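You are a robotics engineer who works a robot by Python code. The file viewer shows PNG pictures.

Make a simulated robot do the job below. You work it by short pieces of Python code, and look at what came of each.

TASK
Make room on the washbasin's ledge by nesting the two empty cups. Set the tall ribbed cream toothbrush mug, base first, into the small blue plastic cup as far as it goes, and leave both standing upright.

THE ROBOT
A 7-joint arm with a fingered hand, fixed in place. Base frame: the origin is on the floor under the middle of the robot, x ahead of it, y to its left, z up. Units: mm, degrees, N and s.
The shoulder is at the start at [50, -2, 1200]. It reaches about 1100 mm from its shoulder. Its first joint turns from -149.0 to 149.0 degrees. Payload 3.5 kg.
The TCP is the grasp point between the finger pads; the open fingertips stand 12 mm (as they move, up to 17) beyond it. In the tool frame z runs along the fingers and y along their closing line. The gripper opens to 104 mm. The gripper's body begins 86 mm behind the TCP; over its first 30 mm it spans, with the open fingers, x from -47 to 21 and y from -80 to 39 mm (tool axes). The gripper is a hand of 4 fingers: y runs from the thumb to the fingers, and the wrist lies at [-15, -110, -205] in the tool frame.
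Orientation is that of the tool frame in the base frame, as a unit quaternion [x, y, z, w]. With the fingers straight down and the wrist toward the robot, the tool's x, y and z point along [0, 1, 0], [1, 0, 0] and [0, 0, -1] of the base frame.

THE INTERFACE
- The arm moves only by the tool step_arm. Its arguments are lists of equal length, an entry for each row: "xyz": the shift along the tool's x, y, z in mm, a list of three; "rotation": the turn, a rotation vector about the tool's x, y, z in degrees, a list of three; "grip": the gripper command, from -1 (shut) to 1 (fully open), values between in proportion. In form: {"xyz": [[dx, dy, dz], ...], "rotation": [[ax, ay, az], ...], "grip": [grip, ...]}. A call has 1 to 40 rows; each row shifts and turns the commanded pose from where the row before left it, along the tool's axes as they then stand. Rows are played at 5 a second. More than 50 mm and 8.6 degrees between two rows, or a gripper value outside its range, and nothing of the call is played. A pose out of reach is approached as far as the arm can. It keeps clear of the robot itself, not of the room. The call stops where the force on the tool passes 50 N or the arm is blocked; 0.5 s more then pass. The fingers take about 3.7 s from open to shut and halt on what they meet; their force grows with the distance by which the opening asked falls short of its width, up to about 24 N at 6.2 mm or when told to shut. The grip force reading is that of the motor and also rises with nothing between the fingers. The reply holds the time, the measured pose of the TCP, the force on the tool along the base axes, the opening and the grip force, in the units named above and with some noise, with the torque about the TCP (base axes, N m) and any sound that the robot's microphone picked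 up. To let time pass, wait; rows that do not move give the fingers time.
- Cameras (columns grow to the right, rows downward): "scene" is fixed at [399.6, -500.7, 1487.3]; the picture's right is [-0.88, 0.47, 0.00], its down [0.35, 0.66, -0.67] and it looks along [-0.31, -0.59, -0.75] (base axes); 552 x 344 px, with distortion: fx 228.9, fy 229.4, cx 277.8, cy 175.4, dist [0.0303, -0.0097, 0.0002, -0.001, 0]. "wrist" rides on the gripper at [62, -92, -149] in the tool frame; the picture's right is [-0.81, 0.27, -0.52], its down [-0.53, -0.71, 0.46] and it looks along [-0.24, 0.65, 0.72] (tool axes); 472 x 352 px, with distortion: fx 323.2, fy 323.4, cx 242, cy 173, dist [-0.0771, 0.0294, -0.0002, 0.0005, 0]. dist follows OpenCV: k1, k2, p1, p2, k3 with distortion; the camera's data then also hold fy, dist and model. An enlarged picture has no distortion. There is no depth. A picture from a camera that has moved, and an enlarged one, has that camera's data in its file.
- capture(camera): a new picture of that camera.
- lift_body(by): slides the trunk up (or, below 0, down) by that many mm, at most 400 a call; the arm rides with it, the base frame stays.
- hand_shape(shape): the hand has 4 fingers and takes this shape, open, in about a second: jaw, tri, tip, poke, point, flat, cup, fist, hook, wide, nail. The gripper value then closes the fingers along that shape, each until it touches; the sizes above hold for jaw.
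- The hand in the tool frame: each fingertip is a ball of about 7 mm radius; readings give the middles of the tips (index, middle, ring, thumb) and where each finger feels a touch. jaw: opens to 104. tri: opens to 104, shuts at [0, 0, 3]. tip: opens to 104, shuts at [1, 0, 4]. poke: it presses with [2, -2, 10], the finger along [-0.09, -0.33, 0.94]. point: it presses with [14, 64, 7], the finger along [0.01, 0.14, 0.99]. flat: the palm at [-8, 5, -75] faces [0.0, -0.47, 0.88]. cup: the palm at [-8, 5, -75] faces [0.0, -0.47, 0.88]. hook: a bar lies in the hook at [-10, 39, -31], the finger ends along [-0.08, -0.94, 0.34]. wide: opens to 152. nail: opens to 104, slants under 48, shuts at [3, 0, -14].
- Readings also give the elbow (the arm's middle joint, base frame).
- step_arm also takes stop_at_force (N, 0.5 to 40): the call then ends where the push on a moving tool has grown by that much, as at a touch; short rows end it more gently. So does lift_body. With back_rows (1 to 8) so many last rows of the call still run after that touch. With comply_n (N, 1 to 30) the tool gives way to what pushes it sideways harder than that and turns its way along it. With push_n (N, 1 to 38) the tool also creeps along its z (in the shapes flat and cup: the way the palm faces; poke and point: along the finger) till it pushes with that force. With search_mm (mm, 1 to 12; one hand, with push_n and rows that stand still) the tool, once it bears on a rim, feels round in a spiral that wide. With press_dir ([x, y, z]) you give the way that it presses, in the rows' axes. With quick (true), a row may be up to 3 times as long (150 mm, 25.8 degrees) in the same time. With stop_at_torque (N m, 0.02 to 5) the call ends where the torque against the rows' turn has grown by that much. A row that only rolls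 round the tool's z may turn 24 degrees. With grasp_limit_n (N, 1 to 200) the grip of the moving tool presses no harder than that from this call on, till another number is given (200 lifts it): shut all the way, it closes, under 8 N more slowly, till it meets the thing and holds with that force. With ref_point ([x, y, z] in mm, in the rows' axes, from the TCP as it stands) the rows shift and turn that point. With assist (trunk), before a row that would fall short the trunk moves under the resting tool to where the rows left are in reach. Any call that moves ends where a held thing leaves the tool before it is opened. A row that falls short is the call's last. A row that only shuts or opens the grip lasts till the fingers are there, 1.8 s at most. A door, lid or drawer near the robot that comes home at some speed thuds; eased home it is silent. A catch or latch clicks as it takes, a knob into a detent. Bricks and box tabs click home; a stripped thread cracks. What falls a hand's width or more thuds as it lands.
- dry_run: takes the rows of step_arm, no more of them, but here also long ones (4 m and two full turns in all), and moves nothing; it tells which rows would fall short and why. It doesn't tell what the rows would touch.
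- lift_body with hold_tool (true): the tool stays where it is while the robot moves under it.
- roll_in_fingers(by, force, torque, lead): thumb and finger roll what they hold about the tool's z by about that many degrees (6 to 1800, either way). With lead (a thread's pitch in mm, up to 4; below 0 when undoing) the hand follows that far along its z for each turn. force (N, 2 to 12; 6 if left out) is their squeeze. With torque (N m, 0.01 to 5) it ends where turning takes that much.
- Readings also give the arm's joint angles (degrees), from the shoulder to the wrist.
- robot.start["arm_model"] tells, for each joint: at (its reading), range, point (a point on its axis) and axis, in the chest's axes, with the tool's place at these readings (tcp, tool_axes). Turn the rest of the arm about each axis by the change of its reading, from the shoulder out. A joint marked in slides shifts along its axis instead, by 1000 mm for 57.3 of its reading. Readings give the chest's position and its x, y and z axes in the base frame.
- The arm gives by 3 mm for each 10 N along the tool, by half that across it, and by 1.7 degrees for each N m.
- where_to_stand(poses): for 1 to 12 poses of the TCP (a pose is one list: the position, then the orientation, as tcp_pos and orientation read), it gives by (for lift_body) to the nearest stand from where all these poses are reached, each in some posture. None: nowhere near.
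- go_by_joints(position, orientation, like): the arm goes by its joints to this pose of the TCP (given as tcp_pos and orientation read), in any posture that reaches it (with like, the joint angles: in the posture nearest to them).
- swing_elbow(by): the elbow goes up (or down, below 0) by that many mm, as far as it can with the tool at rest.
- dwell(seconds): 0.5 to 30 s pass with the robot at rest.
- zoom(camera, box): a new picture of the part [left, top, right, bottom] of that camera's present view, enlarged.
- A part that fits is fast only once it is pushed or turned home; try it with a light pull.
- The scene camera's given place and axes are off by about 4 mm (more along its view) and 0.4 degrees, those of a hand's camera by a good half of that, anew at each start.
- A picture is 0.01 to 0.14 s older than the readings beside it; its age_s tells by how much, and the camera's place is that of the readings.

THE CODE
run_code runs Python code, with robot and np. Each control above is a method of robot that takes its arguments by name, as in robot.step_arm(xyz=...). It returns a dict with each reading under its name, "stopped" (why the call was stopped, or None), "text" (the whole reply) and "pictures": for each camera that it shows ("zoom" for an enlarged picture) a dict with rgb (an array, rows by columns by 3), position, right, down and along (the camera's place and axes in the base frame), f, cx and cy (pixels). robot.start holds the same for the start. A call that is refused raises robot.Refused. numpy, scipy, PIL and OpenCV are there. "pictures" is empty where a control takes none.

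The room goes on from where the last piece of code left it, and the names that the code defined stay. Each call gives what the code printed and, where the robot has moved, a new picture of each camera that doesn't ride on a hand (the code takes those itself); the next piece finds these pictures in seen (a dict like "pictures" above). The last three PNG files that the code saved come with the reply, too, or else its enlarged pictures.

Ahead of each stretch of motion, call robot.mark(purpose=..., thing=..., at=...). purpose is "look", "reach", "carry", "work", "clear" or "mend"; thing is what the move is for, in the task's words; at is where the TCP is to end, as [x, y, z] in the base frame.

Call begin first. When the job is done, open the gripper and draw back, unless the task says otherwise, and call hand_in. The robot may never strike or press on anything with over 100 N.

Request:
begin()

```text
The code runs in /workdir/runs/start0.
time_s: 0.0
tcp_pos: [-188.2, -626.9, 1128.5]
orientation: [0.707, 0.707, 0.0, 0.0]
contact_force: [0.9, 0.3, 0.2]
torque: [0.0, 0.0, -0.01]
opening: 103.6
gripper_force: 0.0
shape: jaw
fingertips: [[6.1, 58.0, 2.6], [-11.0, 59.3, 4.3], [-27.9, 59.0, -0.6], [0.0, -59.1, 1.8]]
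joint angles: [118.5, 100.3, 10.9, 8.5, 35.7, -115.1, -107.2]
elbow: [-248.7, -555.1, 1314.3]
trunk travel left (down, up): [-685.0, 25.0]
chest position: [-2.7, -1.5, 1201.6]
chest axes: [[1.0, 0.0, 0.0019], [0.0, 1.0, 0.0001], [-0.0019, -0.0001, 1.0]]
at 0 s; pictures: scene
```

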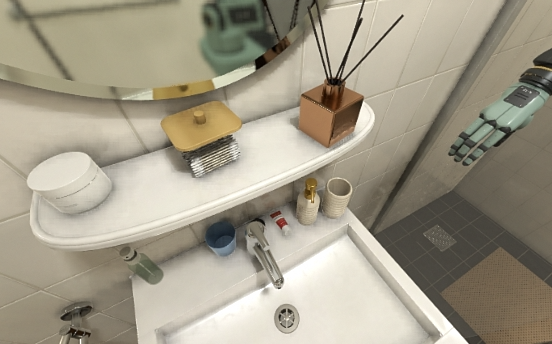

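```python
import pprint
s=robot.start
for k,v in s.items():
    if k!='pictures': print(k, v)
for k,p in s['pictures'].items():
    print(k,{a:b for a,b in p.items() if a!='rgb'})
from PIL import Image
w=robot.capture(camera='wrist')
pw=w['pictures']['wrist']
print({a:b for a,b in pw.items() if a!='rgb'})
Image.fromarray(pw['rgb']).resize((944,704),Image.LANCZOS).save('w0.png')
Image.fromarray(s['pictures']['scene']['rgb']).resize((1380,860),Image.LANCZOS).save('s0.png')
z=robot.zoom(camera='scene',box=[190,160,370,300])
pz=z['pictures']['zoom']
print({a:b for a,b in pz.items() if a!='rgb'}, pz['rgb'].shape)
Image.fromarray(pz['rgb']).save('z0.png')
```

```text
stopped None
text time_s: 0.0
tcp_pos: [-188.2, -626.9, 1128.5]
orientation: [0.707, 0.707, 0.0, 0.0]
contact_force: [0.9, 0.3, 0.2]
torque: [0.0, 0.0, -0.01]
opening: 103.6
gripper_force: 0.0
shape: jaw
fingertips: [[6.1, 58.0, 2.6], [-11.0, 59.3, 4.3], [-27.9, 59.0, -0.6], [0.0, -59.1, 1.8]]
joint angles: [118.5, 100.3, 10.9, 8.5, 35.7, -115.1, -107.2]
elbow: [-248.7, -555.1, 1314.3]
trunk travel left (down, up): [-685.0, 25.0]
chest position: [-2.7, -1.5, 1201.6]
chest axes: [[1.0, 0.0, 0.0019], [0.0, 1.0, 0.0001], [-0.0019, -0.0001, 1.0]]
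time_s 0.0
tcp_pos [-188.2, -626.9, 1128.5]
orientation [0.707, 0.707, 0.0, 0.0]
contact_force [0.9, 0.3, 0.2]
torque [0.0, 0.0, -0.01]
opening 103.6
gripper_force 0.0
shape jaw
fingertips [[6.1, 58.0, 2.6], [-11.0, 59.3, 4.3], [-27.9, 59.0, -0.6], [0.0, -59.1, 1.8]]
joint angles [118.5, 100.3, 10.9, 8.5, 35.7, -115.1, -107.2]
elbow [-248.7, -555.1, 1314.3]
trunk travel left (down, up) [-685.0, 25.0]
chest position [-2.7, -1.5, 1201.6]
chest axes [[1.0, 0.0, 0.0019], [0.0, 1.0, 0.0001], [-0.0019, -0.0001, 1.0]]
arm_model {'at': [118.46, 100.27, 10.94, 8.45, 35.7, -115.05, -107.18], 'range': [[-147.0, 147.0], [38.0, 138.0], [0.0, 14.0], [0.0, 14.0], [-164.0, 164.0], [-115.0, 115.0], [-172.0, 172.0]], 'point': [[52.0, 0.1, -132.3], [52.2, 0.1, -2.3], [-168.4, -407.3, 82.1], [-246.9, -552.2, 112.1], [-246.9, -552.2, 112.1], [-293.8, -638.7, 130.1], [-254.8, -638.7, 78.0]], 'axis': [[-0.0019, -0.0001, -1.0], [-0.8792, 0.4765, 0.0016], [-0.4686, -0.865, 0.1793], [-0.4686, -0.865, 0.1793], [-0.4686, -0.865, 0.1793], [-0.7646, 0.2954, -0.5728], [0.5994, -0.001, -0.8005]], 'slides': [False, False, True, True, False, False, False], 'tcp': [-183.9, -623.9, -75.5], 'tool_axes': [[0.0006, 1.0, -0.0008], [1.0, -0.0006, -0.0031], [-0.0031, -0.0008, -1.0]]}
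scene {'position': array([ 399.6, -500.7, 1487.3]), 'right': array([-0.8818,  0.4716,  0.    ]), 'down': array([ 0.3515,  0.6574, -0.6666]), 'along': array([-0.3143, -0.5878, -0.7455]), 'f': 228.9, 'cx': 277.8, 'cy': 175.4, 'fy': 229.4, 'dist': array([ 0.0303, -0.0097,  0.0002, -0.001 ,  0.    ]), 'model': 'radial', 'age_s': 0.065}
wrist {'position': array([-280.3, -564.7, 1277.5]), 'right': array([ 0.2734, -0.8093,  0.5199]), 'down': array([-0.7125, -0.5335, -0.4558]), 'along': array([ 0.6463, -0.2459, -0.7224]), 'f': 323.2, 'cx': 242.0, 'cy': 173.0, 'fy': 323.4, 'dist': array([-0.0771,  0.0294, -0.0002,  0.0005,  0.    ]), 'model': 'radial', 'age_s': 0.026}
{'position': array([-280.3, -564.7, 1277.5]), 'right': array([ 0.2734, -0.8093,  0.5199]), 'down': array([-0.7125, -0.5335, -0.4558]), 'along': array([ 0.6463, -0.2459, -0.7224]), 'f': 323.2, 'cx': 242.0, 'cy': 173.0, 'fy': 323.4, 'dist': array([-0.0771,  0.0294, -0.0002,  0.0005,  0.    ]), 'model': 'radial', 'age_s': 0.026}
{'position': array([ 399.6, -500.7, 1487.3]), 'right': array([-0.8818,  0.4716,  0.    ]), 'down': array([ 0.3515,  0.6574, -0.6666]), 'along': array([-0.3143, -0.5878, -0.7455]), 'f': 572.1, 'cx': 270.2, 'cy': 38.3, 'age_s': 0.065} (347, 552, 3)
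at 0 s; pictures: w0.png, s0.png, z0.png
```

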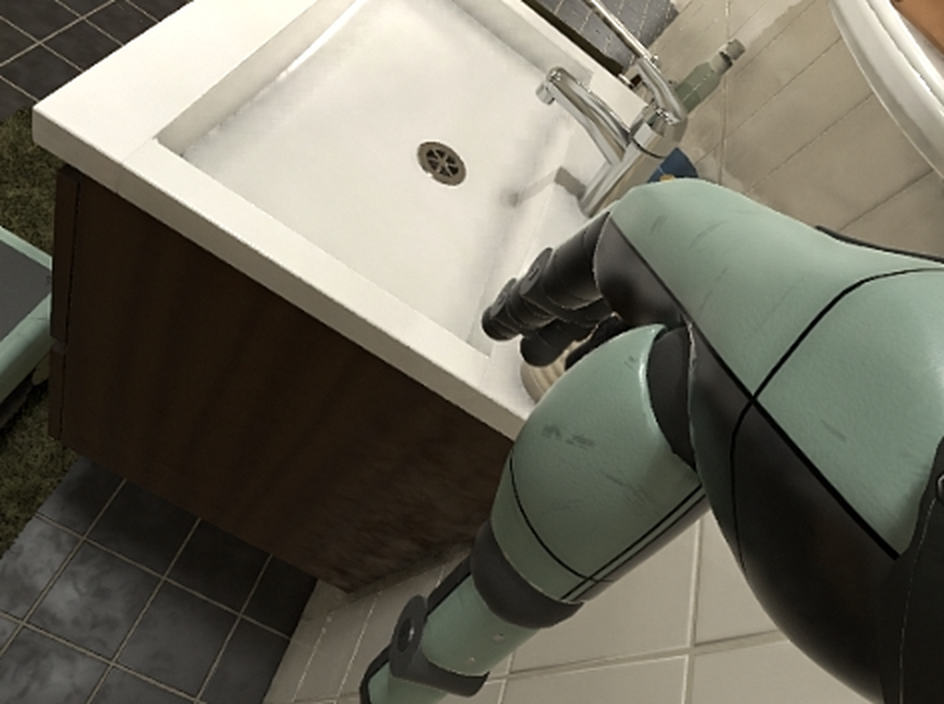

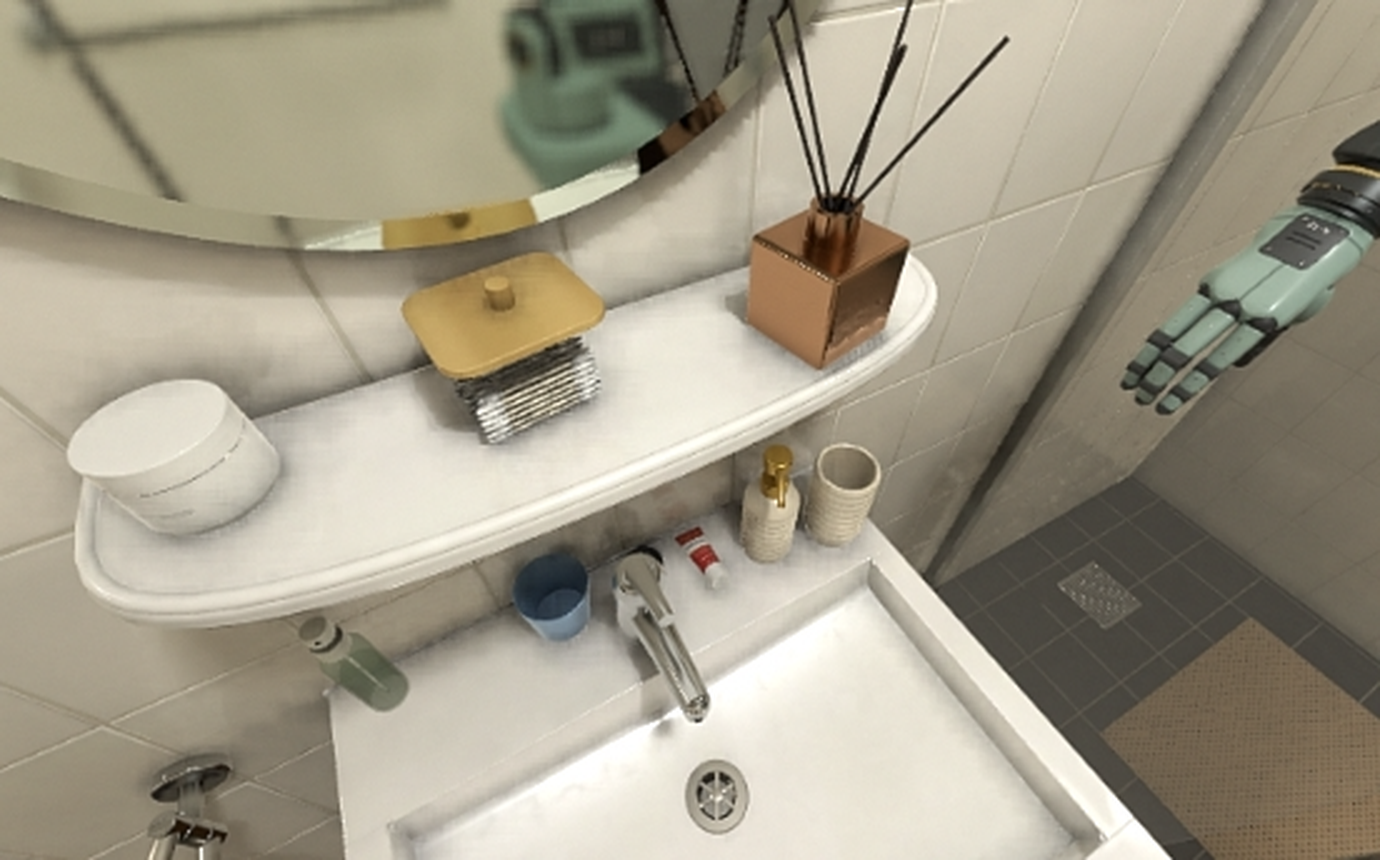

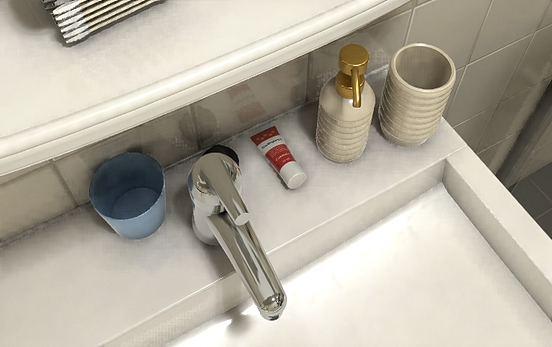

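```python
import cv2
def info(p): return {a:b for a,b in p.items() if a!='rgb'}
def zoom(cam,box,name=None,scale=2):
    p=robot.zoom(camera=cam,box=box)['pictures']['zoom']
    if name:
        im=Image.fromarray(p['rgb']); im.resize((im.width*scale,im.height*scale),Image.LANCZOS).save(name)
    return p
zm=zoom('scene',[285,165,381,228],'zm.png')
zc=zoom('scene',[180,208,276,268],'zc.png')
zw=zoom('wrist',[200,0,400,150],'zw.png')
for p in (zm,zc,zw): print(info(p),p['rgb'].shape)
```

```text
{'position': array([ 399.6, -500.7, 1487.3]), 'right': array([-0.8818,  0.4716,  0.    ]), 'down': array([ 0.3515,  0.6574, -0.6666]), 'along': array([-0.3143, -0.5878, -0.7455]), 'f': 1264.4, 'cx': -27.9, 'cy': 57.2, 'age_s': 0.065} (347, 552, 3)
{'position': array([ 399.6, -500.7, 1487.3]), 'right': array([-0.8818,  0.4716,  0.    ]), 'down': array([ 0.3515,  0.6574, -0.6666]), 'along': array([-0.3143, -0.5878, -0.7455]), 'f': 1325.0, 'cx': 562.2, 'cy': -186.2, 'age_s': 0.065} (347, 552, 3)
{'position': array([-280.3, -564.7, 1277.5]), 'right': array([ 0.2734, -0.8093,  0.5199]), 'down': array([-0.7125, -0.5335, -0.4558]), 'along': array([ 0.6463, -0.2459, -0.7224]), 'f': 727.6, 'cx': 100.4, 'cy': 402.5, 'age_s': 0.026} (351, 472, 3)
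at 0 s; pictures: zm.png, zc.png, zw.png
```

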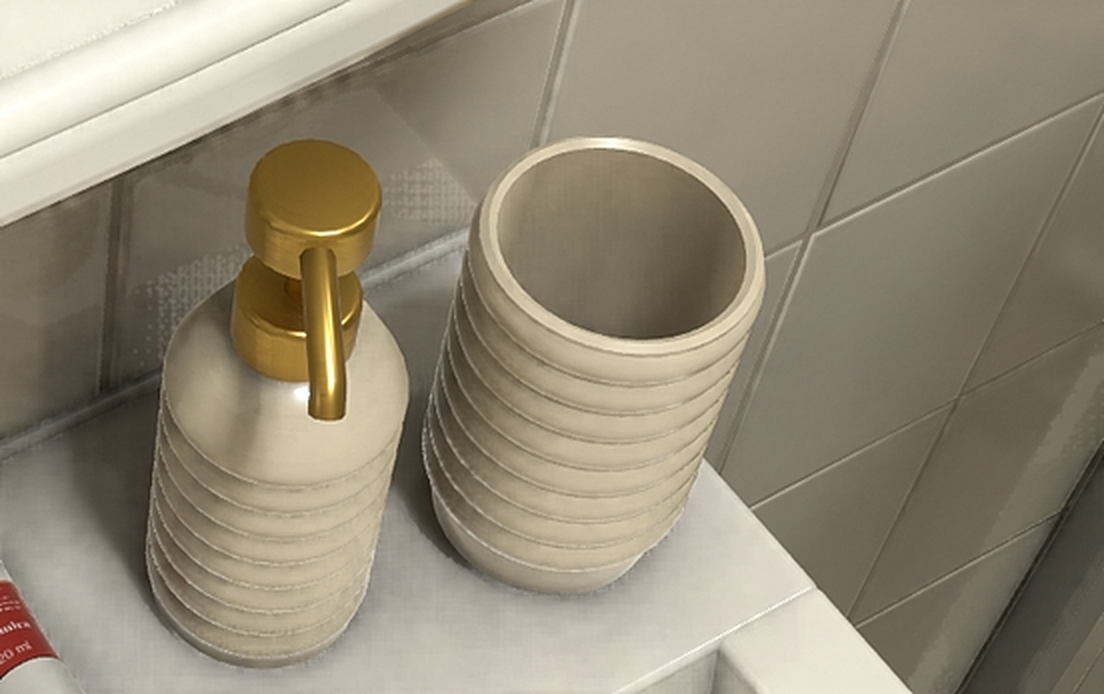

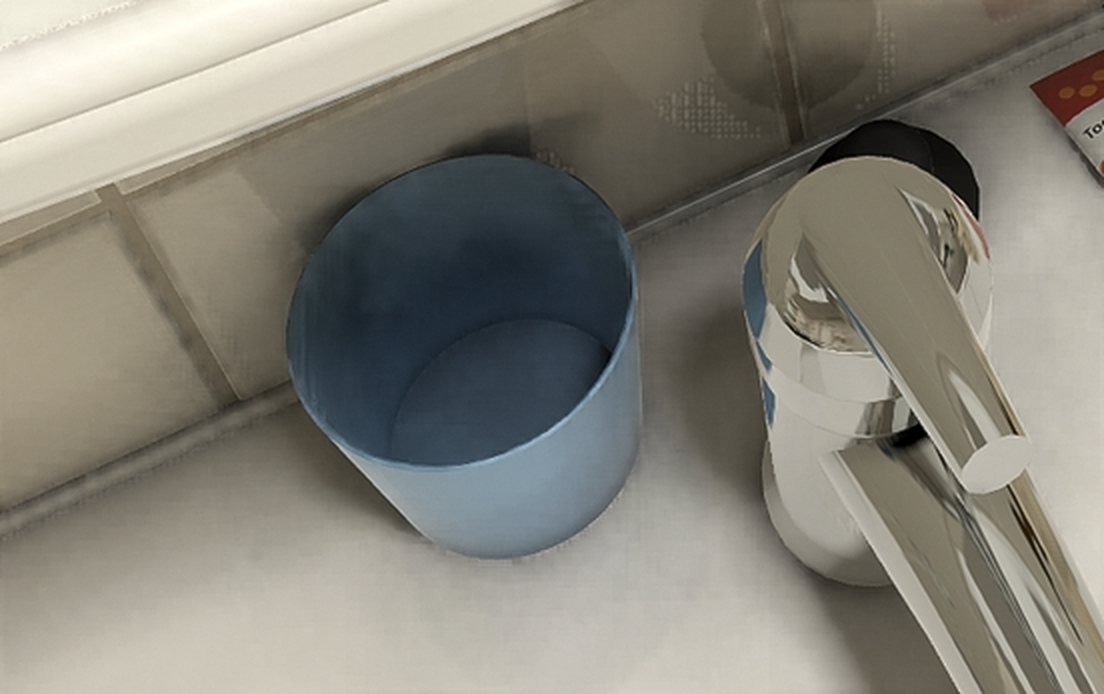

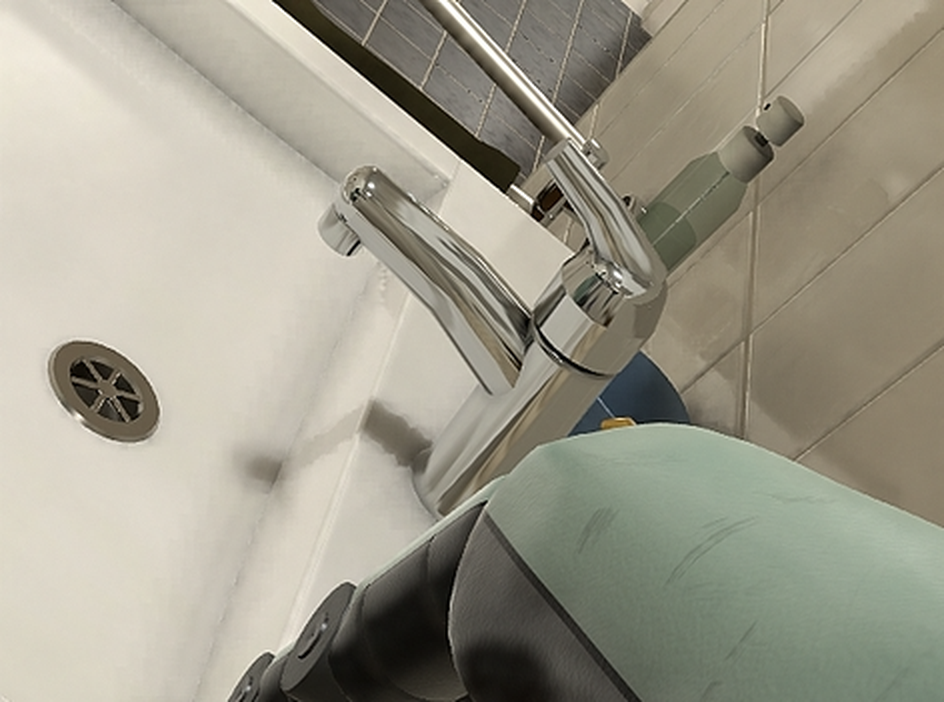

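```python
ps=robot.start['pictures']['scene']
def ray(p,u,v):
    if 'dist' in p:
        K=np.array([[p['f'],0,p['cx']],[0,p.get('fy',p['f']),p['cy']],[0,0,1.]])
        x,y=cv2.undistortPoints(np.array([[[u,v]]],float),K,np.array(p['dist'],float))[0,0]
    else:
        x=(u-p['cx'])/p['f']; y=(v-p['cy'])/p['f']
    d=np.array(p['right'])*x+np.array(p['down'])*y+np.array(p['along'])
    return np.array(p['position'],float), d/np.linalg.norm(d)
def proj(p,P):
    P=np.atleast_2d(P)-np.array(p['position'])
    c=np.stack([P@p['right'],P@p['down'],P@p['along']],1)
    x=c[:,0]/c[:,2]; y=c[:,1]/c[:,2]
    if 'dist' in p:
        k1,k2,p1,p2,k3=p['dist']; r2=x*x+y*y
        k=1+k1*r2+k2*r2*r2+k3*r2**3
        x,y=x*k+2*p1*x*y+p2*(r2+2*x*x), y*k+p1*(r2+2*y*y)+2*p2*x*y
    return np.stack([p['f']*x+p['cx'],p.get('fy',p['f'])*y+p['cy']],1)
def tri(*rays):
    A=np.zeros((3,3));b=np.zeros(3)
    for o,d in rays:
        M=np.eye(3)-np.outer(d,d);A+=M;b+=M@o
    P=np.linalg.solve(A,b)
    return P,[float(np.linalg.norm(np.cross(P-o,d))) for o,d in rays]
def onz(r,z):
    o,d=r; return o+d*(z-o[2])/d[2]
def ony(r,y):
    o,d=r; return o+d*(y-o[1])/d[1]
def S(u,v,k): return ((u+.5)/k-.5,(v+.5)/k-.5)
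np.set_printoptions(precision=1,suppress=True)
print('drain',tri(ray(ps,*S(716,797,2.5)),ray(zw,*S(105,391,2))))
print('levertip',tri(ray(zc,*S(996,464,2)),ray(zw,*S(556,150,2))))
print('corner back -x',tri(ray(zm,*S(718,645,2)),ray(pw,*S(490,357,2))))
print('green top',tri(ray(ps,*S(314,630,2.5)),ray(zw,*S(790,108,2))))
za=zoom('scene',[380,270,490,344],'za.png')
zb=zoom('wrist',[0,20,150,130],'zb.png')
zd=zoom('wrist',[190,130,330,235],'zd.png')
```

```text
drain (array([ 325.1, -594.9,  820.9]), [0.767496277901875, 0.7674962779019094])
levertip (array([ 326.1, -684.6, 1048.9]), [1.0128967674277456, 1.0128967674277347])
corner back -x (array([  57.5, -704.5,  893.3]), [1.2743886886235294, 1.2743886886232152])
green top (array([ 571.9, -810.8, 1049.5]), [0.3635728379614362, 0.3635728379614856])
at 0 s; pictures: za.png, zb.png, zd.png
```

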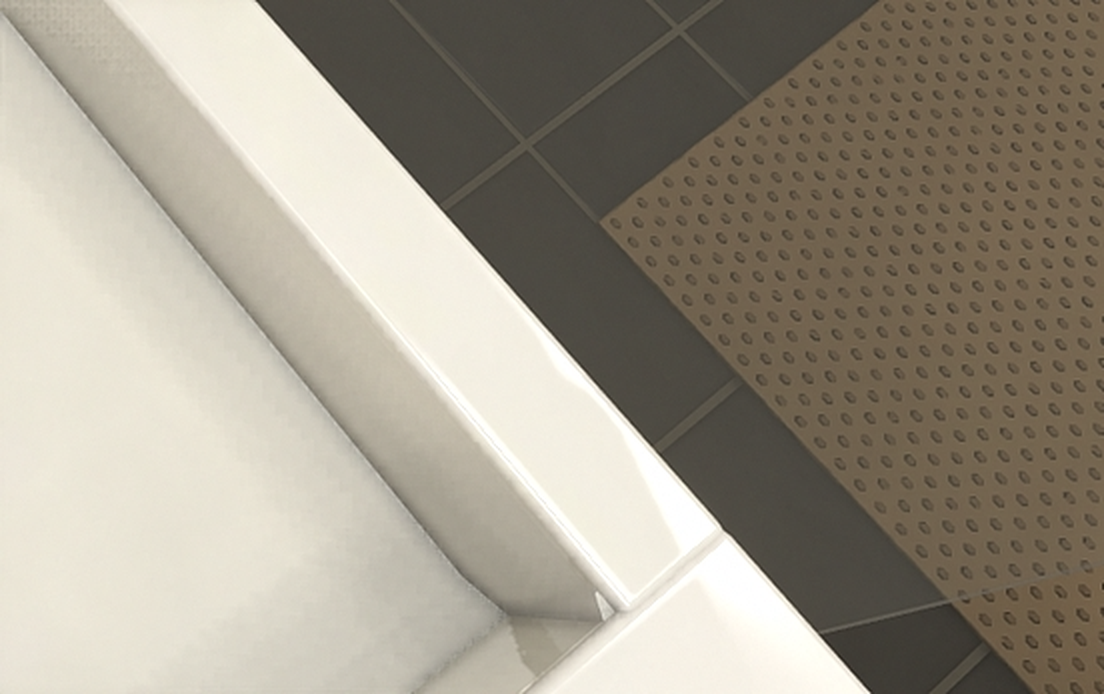

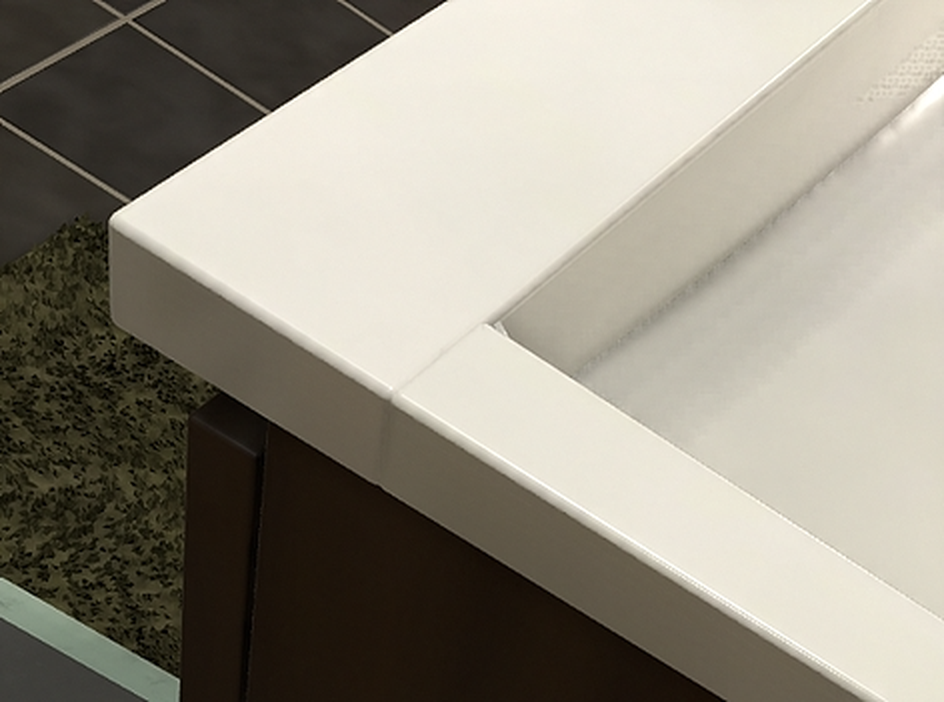

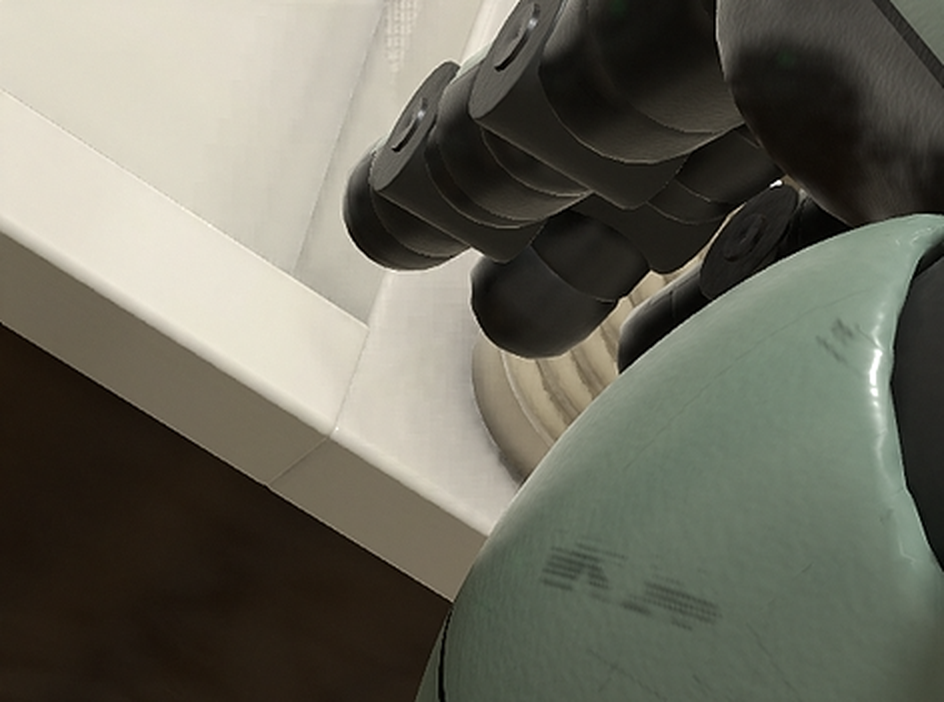

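```python
print('seam front outer',tri(ray(za,*S(722,533,2)),ray(zb,*S(393,394,2))))
print('seam front inner',tri(ray(za,*S(624,611,2)),ray(zb,*S(488,321,2))))
print('seam back outer',tri(ray(zm,*S(815,588,2)),ray(zd,*S(334,431,2))))
print('seam back inner',tri(ray(zm,*S(720,641,2)),ray(zd,*S(369,326,2))))
for zl in (893,897):
    print('wall line',onz(ray(zc,*S(0,535,2)),zl),onz(ray(zc,*S(640,240,2)),zl),onz(ray(zc,*S(1100,28,2)),zl),onz(ray(zm,*S(0,460,2)),zl),onz(ray(zm,*S(460,245,2)),zl))
zm2=zoom('scene',[312,172,366,226],'zm2.png',3)
zc2=zoom('scene',[198,216,244,262],'zc2.png',3)
print(info(zm2),info(zc2),zm2['rgb'].shape)
```

```text
seam front outer (array([  20.8, -402.1,  892.8]), [0.5622877580169552, 0.5622877580169066])
seam front inner (array([  54.6, -403. ,  893.4]), [0.5438935530836023, 0.5438935530834318])
seam back outer (array([  22.9, -705.9,  892.9]), [1.3688392841108878, 1.368839284110882])
seam back inner (array([  56.3, -705. ,  893.3]), [1.5112863517311206, 1.5112863517309774])
wall line [ 509.7 -844.4  893. ] [ 352.2 -845.8  893. ] [ 221.9 -847.   893. ] [ 196.7 -847.3  893. ] [  36.9 -849.7  893. ]
wall line [ 508.9 -842.   897. ] [ 352.5 -843.5  897. ] [ 223.1 -844.7  897. ] [ 198.  -844.9  897. ] [  39.3 -847.3  897. ]
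{'position': array([ 399.6, -500.7, 1487.3]), 'right': array([-0.9,  0.5,  0. ]), 'down': array([ 0.4,  0.7, -0.7]), 'along': array([-0.3, -0.6, -0.7]), 'f': 1476.1, 'cx': -117.6, 'cy': 21.6, 'age_s': 0.065} {'position': array([ 399.6, -500.7, 1487.3]), 'right': array([-0.9,  0.5,  0. ]), 'down': array([ 0.4,  0.7, -0.7]), 'along': array([-0.3, -0.6, -0.7]), 'f': 1738.6, 'cx': 704.9, 'cy': -306.4, 'age_s': 0.065} (347, 552, 3)
at 0 s; pictures: zm2.png, zc2.png
```

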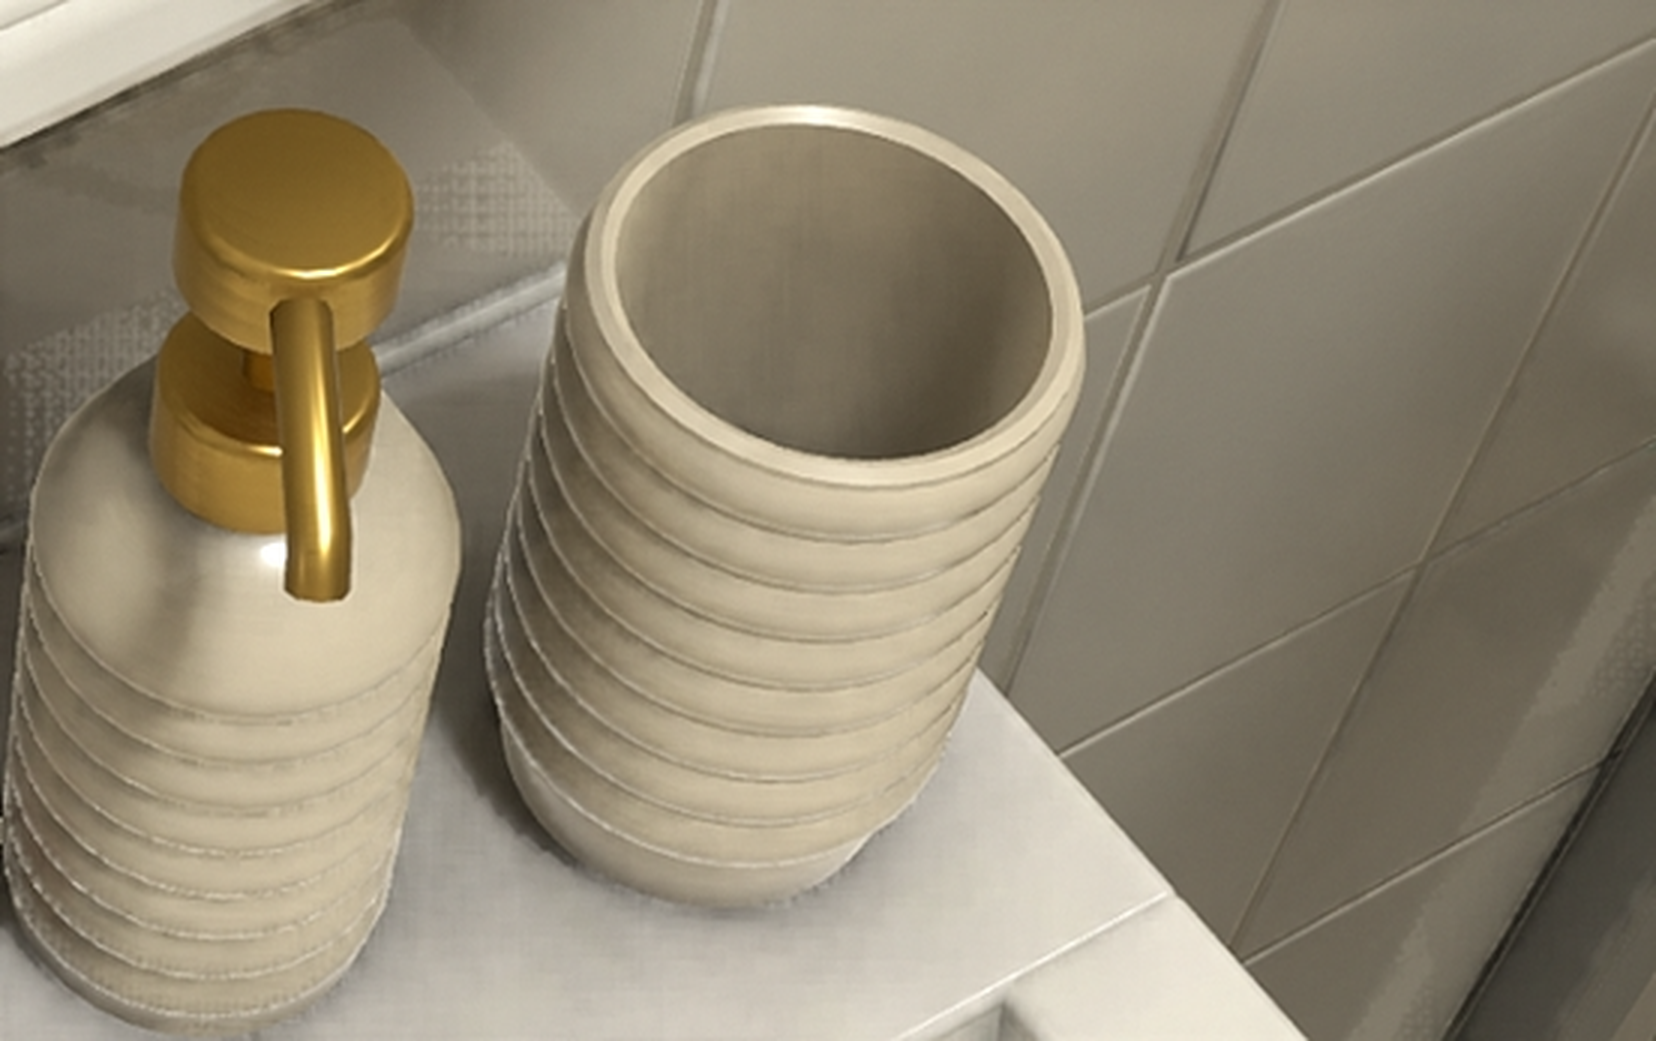

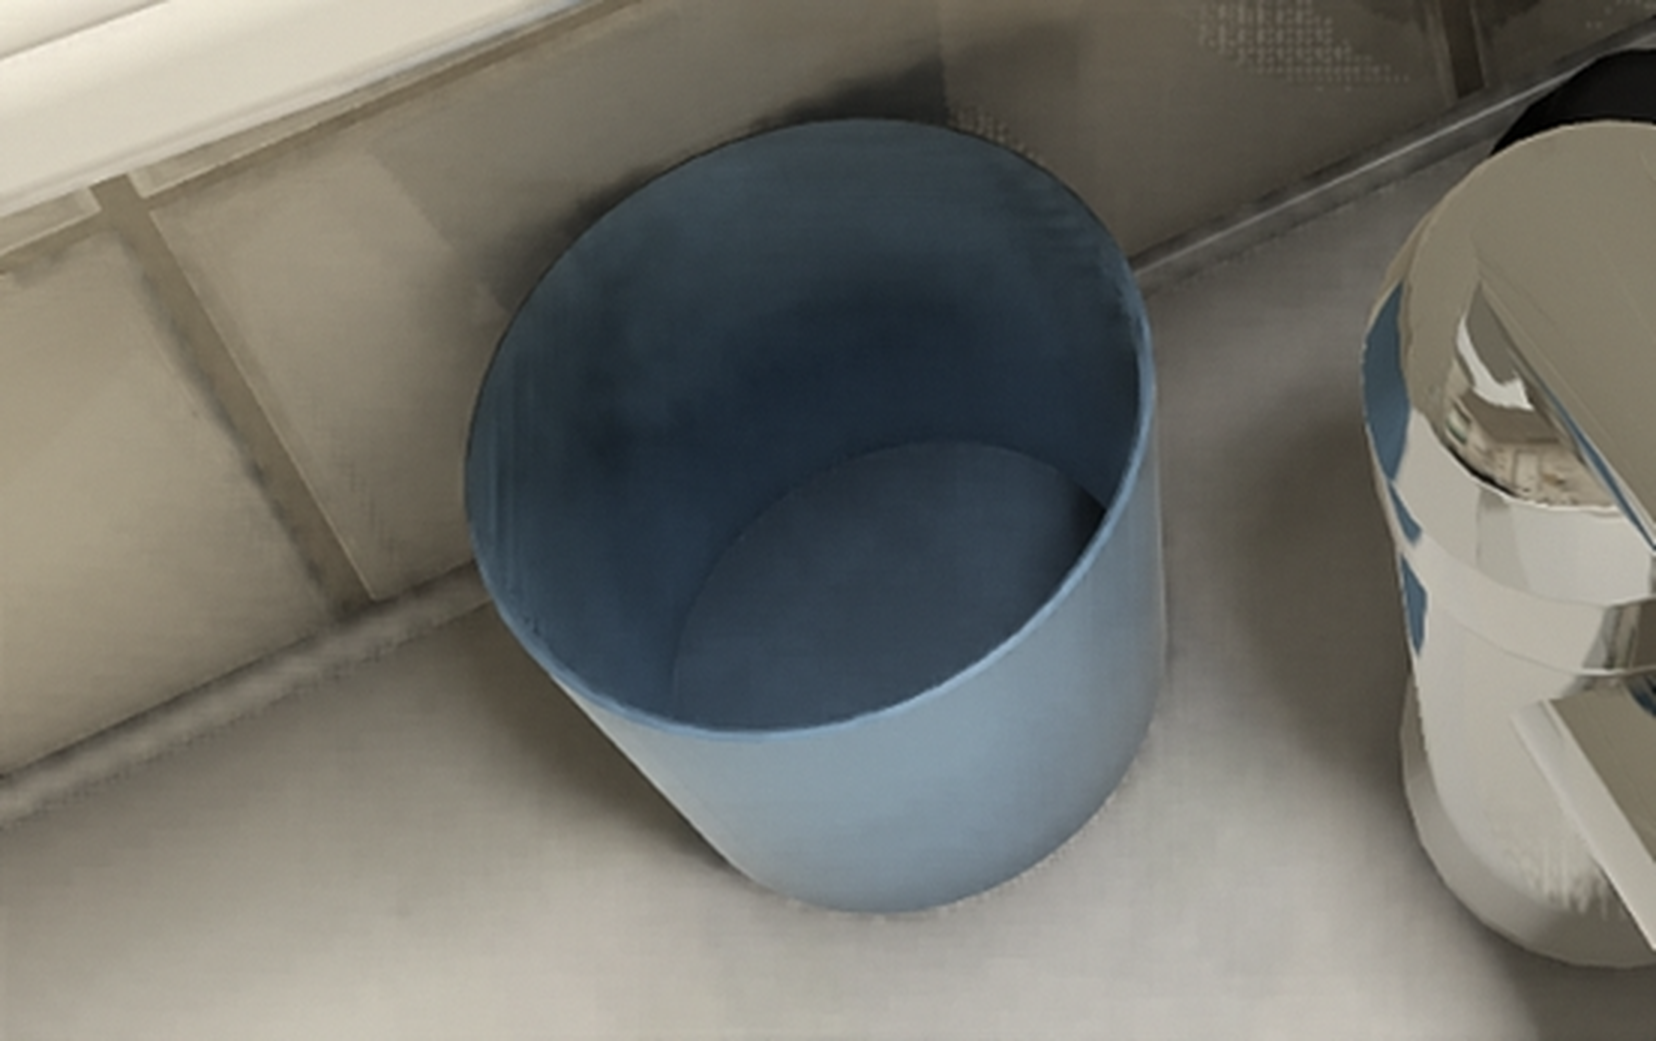

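```python
from scipy.optimize import least_squares
def fitcirc(pts):
    pts=np.array(pts)[:,:2]
    f=lambda q: np.linalg.norm(pts-q[:2],axis=1)-q[2]
    r=least_squares(f,[*pts.mean(0),30]); return r.x, np.abs(r.fun).max()
cup_rim=[(466,480),(480,390),(540,280),(620,202),(720,146),(850,118),(950,128),(1050,175),(1120,250),(1155,350),(1150,440),(1118,530),(1050,615),(950,690),(850,730),(750,742),(650,730),(570,690),(500,610)]
cup_base=[(750,880),(810,903),(890,912),(960,900),(1040,862),(1110,800),(1150,730)]
cup_inb=[(672,680),(685,600),(730,540),(800,482),(880,450),(950,440),(1030,455),(1090,490)]
print('base',fitcirc([onz(ray(zc2,*S(u,v,3)),893) for u,v in cup_base]))
for z in (894,896,898,900): print('inb',z,fitcirc([onz(ray(zc2,*S(u,v,3)),z) for u,v in cup_inb]))
for z in (965,970,975,980,985,990): print('rim',z,fitcirc([onz(ray(zc2,*S(u,v,3)),z) for u,v in cup_rim]))
mug_in=[(615,260),(635,195),(700,143),(800,124),(900,143),(990,200),(1040,270),(1052,330),(1030,395),(970,440),(870,460),(780,445),(700,405),(640,340)]
mug_out=[(590,250),(610,180),(690,125),(800,103),(910,122),(1010,182),(1066,260),(1082,330),(1055,410),(980,465),(870,486),(770,470),(680,425),(612,345)]
mug_base=[(540,820),(590,868),(660,898),(730,907),(790,895),(840,865)]
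print('mbase',fitcirc([onz(ray(zm2,*S(u,v,3)),895) for u,v in mug_base]))
for z in (990,1000,1010,1020): print('mrim',z,fitcirc([onz(ray(zm2,*S(u,v,3)),z) for u,v in mug_in]),fitcirc([onz(ray(zm2,*S(u,v,3)),z) for u,v in mug_out]))
mb2=[(474,350),(473,390),(487,435),(515,478)]
print([onz(ray(zd,*S(u,v,2)),895) for u,v in mb2])
print(fitcirc([onz(ray(zd,*S(u,v,2)),895) for u,v in mb2]+[onz(ray(zm2,*S(u,v,3)),895) for u,v in mug_base]))
```

```text
base (array([ 396.7, -812.2,   30.5]), np.float64(0.16335014822067606))
inb 894 (array([ 397. , -812.7,   28.7]), np.float64(0.6764405499524919))
inb 896 (array([ 397. , -811.6,   28.6]), np.float64(0.6741602852598092))
inb 898 (array([ 397. , -810.6,   28.5]), np.float64(0.671880020422222))
inb 900 (array([ 397. , -809.5,   28.4]), np.float64(0.6695997556265318))
rim 965 (array([ 397.3, -807. ,   37.2]), np.float64(0.2700857640683054))
rim 970 (array([ 397.3, -804.1,   36.8]), np.float64(0.26750022170321586))
rim 975 (array([ 397.3, -801.1,   36.5]), np.float64(0.26491467923947454))
rim 980 (array([ 397.4, -798.2,   36.1]), np.float64(0.2623291368136407))
rim 985 (array([ 397.4, -795.3,   35.8]), np.float64(0.2597435942672419))
rim 990 (array([ 397.4, -792.4,   35.4]), np.float64(0.2571580518702561))
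mbase (array([  72.6, -763.2,   29.2]), np.float64(0.18414032159014582))
mrim 990 (array([  59.5, -774.6,   31. ]), np.float64(0.31417416777967233)) (array([  59.5, -774.4,   35.3]), np.float64(0.6177752824355167))
mrim 1000 (array([  66.4, -769.1,   30.4]), np.float64(0.3078565693413964)) (array([  66.3, -768.9,   34.6]), np.float64(0.6053526943886496))
mrim 1010 (array([  73.2, -763.6,   29.8]), np.float64(0.30153897121418183)) (array([  73.2, -763.4,   33.9]), np.float64(0.5929301072024344))
mrim 1020 (array([  80. , -758.1,   29.2]), np.float64(0.29522137298963713)) (array([  80. , -757.9,   33.2]), np.float64(0.5805075193672877))
[array([  67. , -731.4,  895. ]), array([  55.5, -734.5,  895. ]), array([  45.7, -741.8,  895. ]), array([  38.9, -752.5,  895. ])]
(array([  69. , -765.9,   33.2]), np.float64(1.9476025004965116))
at 0 s; pictures: none, as the robot has not moved
```

```python
def axisdist(r,c):
    o,d=r; t=((np.array(c)-o[:2])@d[:2])/(d[:2]@d[:2]); P=o+t*d
    n=np.array([-d[1],d[0]]);n/=np.linalg.norm(n)
    return round(float((P[:2]-c)@n),1), round(float(P[2]),1)
M=np.array([72.8,-763.4])
L=[(570,270),(555,320),(540,390),(520,465),(503,540),(488,610),(485,660),(497,720),(510,770)]
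Rr=[(1083,370),(1062,440),(1040,500),(1020,560),(1000,615),(975,675),(950,740),(915,800),(865,840)]
print([axisdist(ray(zm2,*S(u,v,3)),M) for u,v in L])
print([axisdist(ray(zm2,*S(u,v,3)),M) for u,v in Rr])
C=np.array([397,-811.5])
print([axisdist(ray(zc2,*S(u,v,3)),C) for u,v in [(550,675),(640,770),(730,865),(1157,400),(1162,530),(1167,650)]])
# dispenser
db=[(160,610),(190,645),(230,664),(270,667),(310,657),(345,630)]
print('disp base',fitcirc([onz(ray(zm,*S(u,v,2)),895) for u,v in db]))
dt=[(182,185),(215,130),(285,108),(360,130),(408,190),(395,255),(320,280),(230,258)]
for z in (1030,1040,1050,1060): print(z,fitcirc([onz(ray(zm2,*S(u,v,3)),z) for u,v in dt]))
zs=zoom('wrist',[372,0,472,110],'zs.png')
zs2=zoom('scene',[290,70,400,180],'zs2.png')
zs3=zoom('scene',[10,170,180,300],'zs3.png')
```

```text
[(35.4, 1000.0), (35.8, 988.5), (35.5, 972.2), (35.7, 953.8), (35.5, 934.7), (35.2, 916.3), (33.8, 903.0), (29.7, 887.5), (25.7, 874.5)]
[(-34.3, 1011.8), (-35.1, 996.6), (-35.3, 982.8), (-35.8, 968.7), (-36.0, 955.2), (-35.9, 939.6), (-36.0, 922.4), (-34.4, 904.4), (-29.7, 888.9)]
[(36.4, 936.3), (32.4, 905.6), (28.1, 872.4), (-35.9, 936.5), (-32.3, 905.7), (-28.7, 875.3)]
disp base (array([ 154.7, -781.4,   28.4]), np.float64(0.1735448420884964))
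1030 (array([ 140.5, -799.4,   15.3]), np.float64(0.7196783652162075))
1040 (array([ 146.1, -792.9,   15. ]), np.float64(0.7039408111790788))
1050 (array([ 151.8, -786.4,   14.6]), np.float64(0.6882032571708905))
1060 (array([ 157.5, -779.8,   14.3]), np.float64(0.6724657031418655))
at 0 s; pictures: zs.png, zs2.png, zs3.png
```

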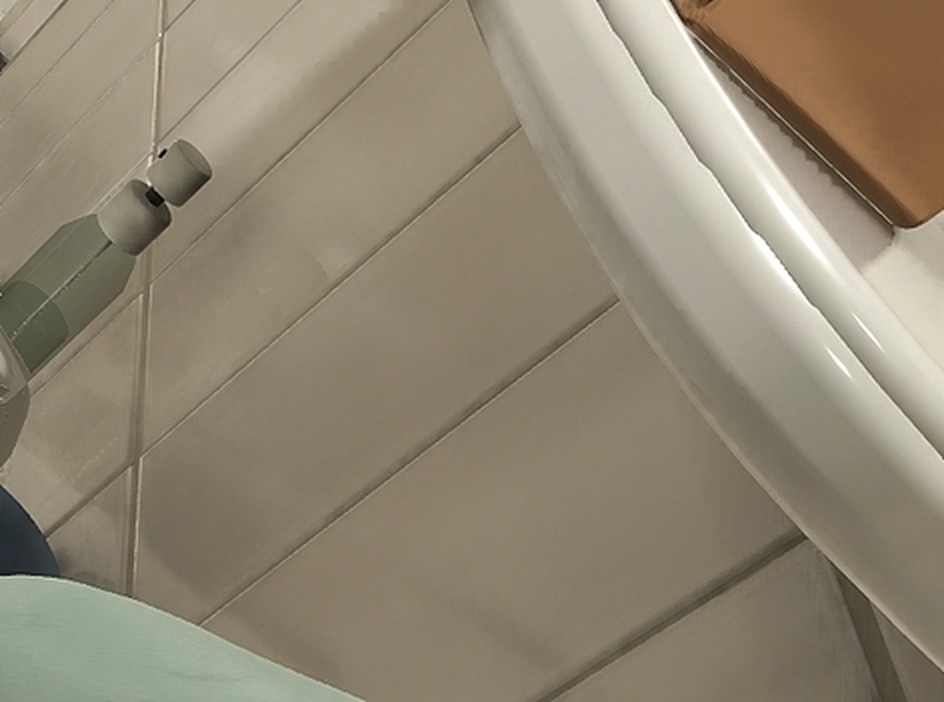

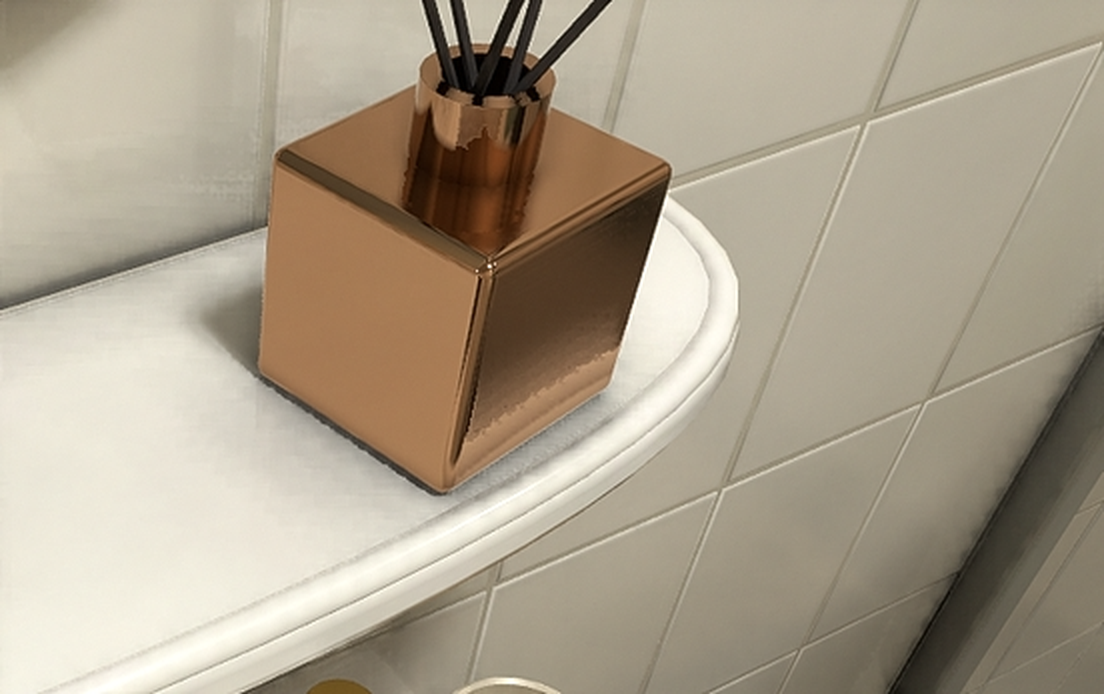

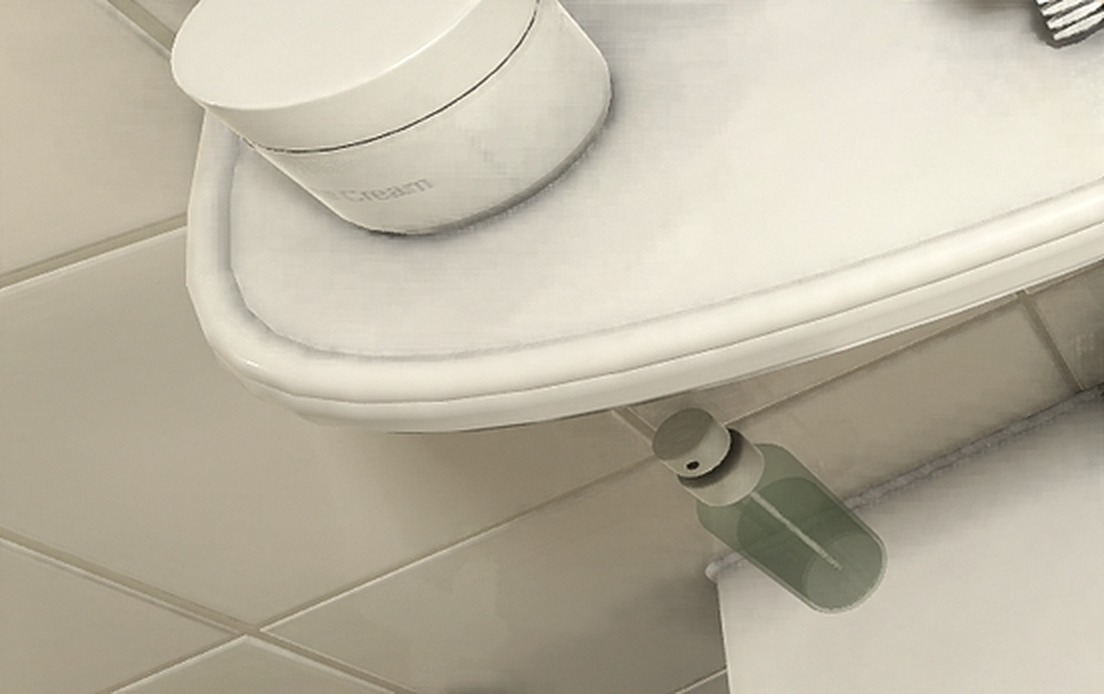

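```python
print('shelf back',ony(ray(zs2,*S(0,315,2)),-850),ony(ray(zs2,*S(265,228,2)),-850),ony(ray(ps,*S(270,415,2.5)),-850))
print('cube corner',tri(ray(zs2,*S(608,387,2)),ray(zs,*S(897,230,2))))
zsf=ony(ray(zs2,*S(0,315,2)),-850)[2]
for u,v in [(738,310),(720,360),(640,420),(480,530),(300,620),(130,694)]: print(onz(ray(zs2,*S(u,v,2)),zsf))
for u,v in [(187,270),(240,370),(400,405),(700,350),(1100,225)]: print(onz(ray(zs3,*S(u,v,2)),zsf))
for u,v in [(0,150),(400,0)]: print(onz(ray(zc,*S(u,v,2)),zsf))
for u,v in [(0,220),(570,0)]: print('low',[onz(ray(zc,*S(u,v,2)),zsf-d) for d in (15,25,35)])
# tap
tb=[(763,470),(772,520),(800,560),(840,582),(880,586)]
print('tap base',fitcirc([onz(ray(zc,*S(u,v,2)),893) for u,v in tb]))
print('spout tip',tri(ray(ps,*S(697,706,2.5)),ray(zw,*S(358,188,2))))
print('tap top',tri(ray(zc,*S(865,250,2)),ray(zw,*S(635,275,2))))
def onx(r,x):
    o,d=r; return o+d*(x-o[0])/d[0]
print([onx(ray(zw,*S(u,v,2)),326) for u,v in [(570,143),(620,200),(665,270),(655,330),(380,170),(440,220),(530,315)]])
```

```text
shelf back [ 257.1 -850.  1227.7] [ 162.4 -850.  1230.2] [ 514.6 -850.  1226.3]
cube corner (array([  97.6, -757.3, 1225.8]), [16.15500703584275, 16.155007035842605])
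[  56.6 -745.7 1227.7]
[  79.4 -729.3 1227.7]
[ 119.2 -718.9 1227.7]
[ 186.8 -703.6 1227.7]
[ 245.8 -698.4 1227.7]
[ 294.1 -696.9 1227.7]
[ 603.  -785.1 1227.7]
[ 588.6 -748.2 1227.7]
[ 556.4 -721.5 1227.7]
[ 496.7 -704.6 1227.7]
[ 406.7 -694.5 1227.7]
[ 437.9 -695.7 1227.7]
[ 392.2 -693.9 1227.7]
low [array([ 442.1, -697.6, 1212.7]), array([ 443.7, -704.7, 1202.7]), array([ 445.2, -711.9, 1192.7])]
low [array([ 373.3, -695.2, 1212.7]), array([ 372.4, -702.3, 1202.7]), array([ 371.4, -709.4, 1192.7])]
tap base (array([ 323.7, -763. ,   27.9]), np.float64(0.19562321011397898))
spout tip (array([ 325.9, -633. ,  985. ]), [2.271751193142788, 2.271751193142416])
tap top (array([ 326. , -744. , 1030.9]), [0.43879633879917035, 0.43879633879911])
[array([ 326. , -686. , 1054.1]), array([ 326. , -717.1, 1050.1]), array([ 326. , -751.9, 1040.6]), array([ 326. , -768.3, 1018.9]), array([ 326. , -633.4,  996.4]), array([ 326. , -666.4,  996.2]), array([ 326. , -723.8,  988.9])]
at 0 s; pictures: none, as the robot has not moved
```

```python
from scipy.spatial.transform import Rotation as Ro
print(proj(ps,pw['position']), proj(ps,[-298,-642,1333]))
zh=zoom('scene',[430,40,552,180],None)
R0=Ro.from_quat(robot.start['orientation']).as_matrix(); P0=np.array(robot.start['tcp_pos'])
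im=cv2.resize(zh['rgb'],None,fx=3,fy=3,interpolation=cv2.INTER_CUBIC)
for t in robot.start['fingertips']+[[62,-92,-149],[-15,-110,-205],[-15,-71,-153],[-8,5,-75],[0,0,0]]:
    u,v=proj(zh,P0+R0@np.array(t))[0]; cv2.circle(im,(int(u*3+1),int(v*3+1)),5,(255,0,0),-1)
Image.fromarray(im).save('zh.png')
zmi=zoom('scene',[150,0,330,110],'zmi.png')
print('shower floor corner',onz(ray(ps,*S(935,585,2.5)),0),ony(ray(ps,*S(935,585,2.5)),-850),ony(ray(ps,*S(1200,130,2.5)),-850),ony(ray(ps,*S(1135,475,2.5)),-850))
```

```text
[[602.8  94.6]] [[583.8  43.8]]
shower floor corner [-565.5 -867.2    0. ] [-520.1 -850.    69.9] [-438.4 -850.  1227.1] [-1375.7  -850.     36.3]
at 0 s; pictures: zh.png, zmi.png
```

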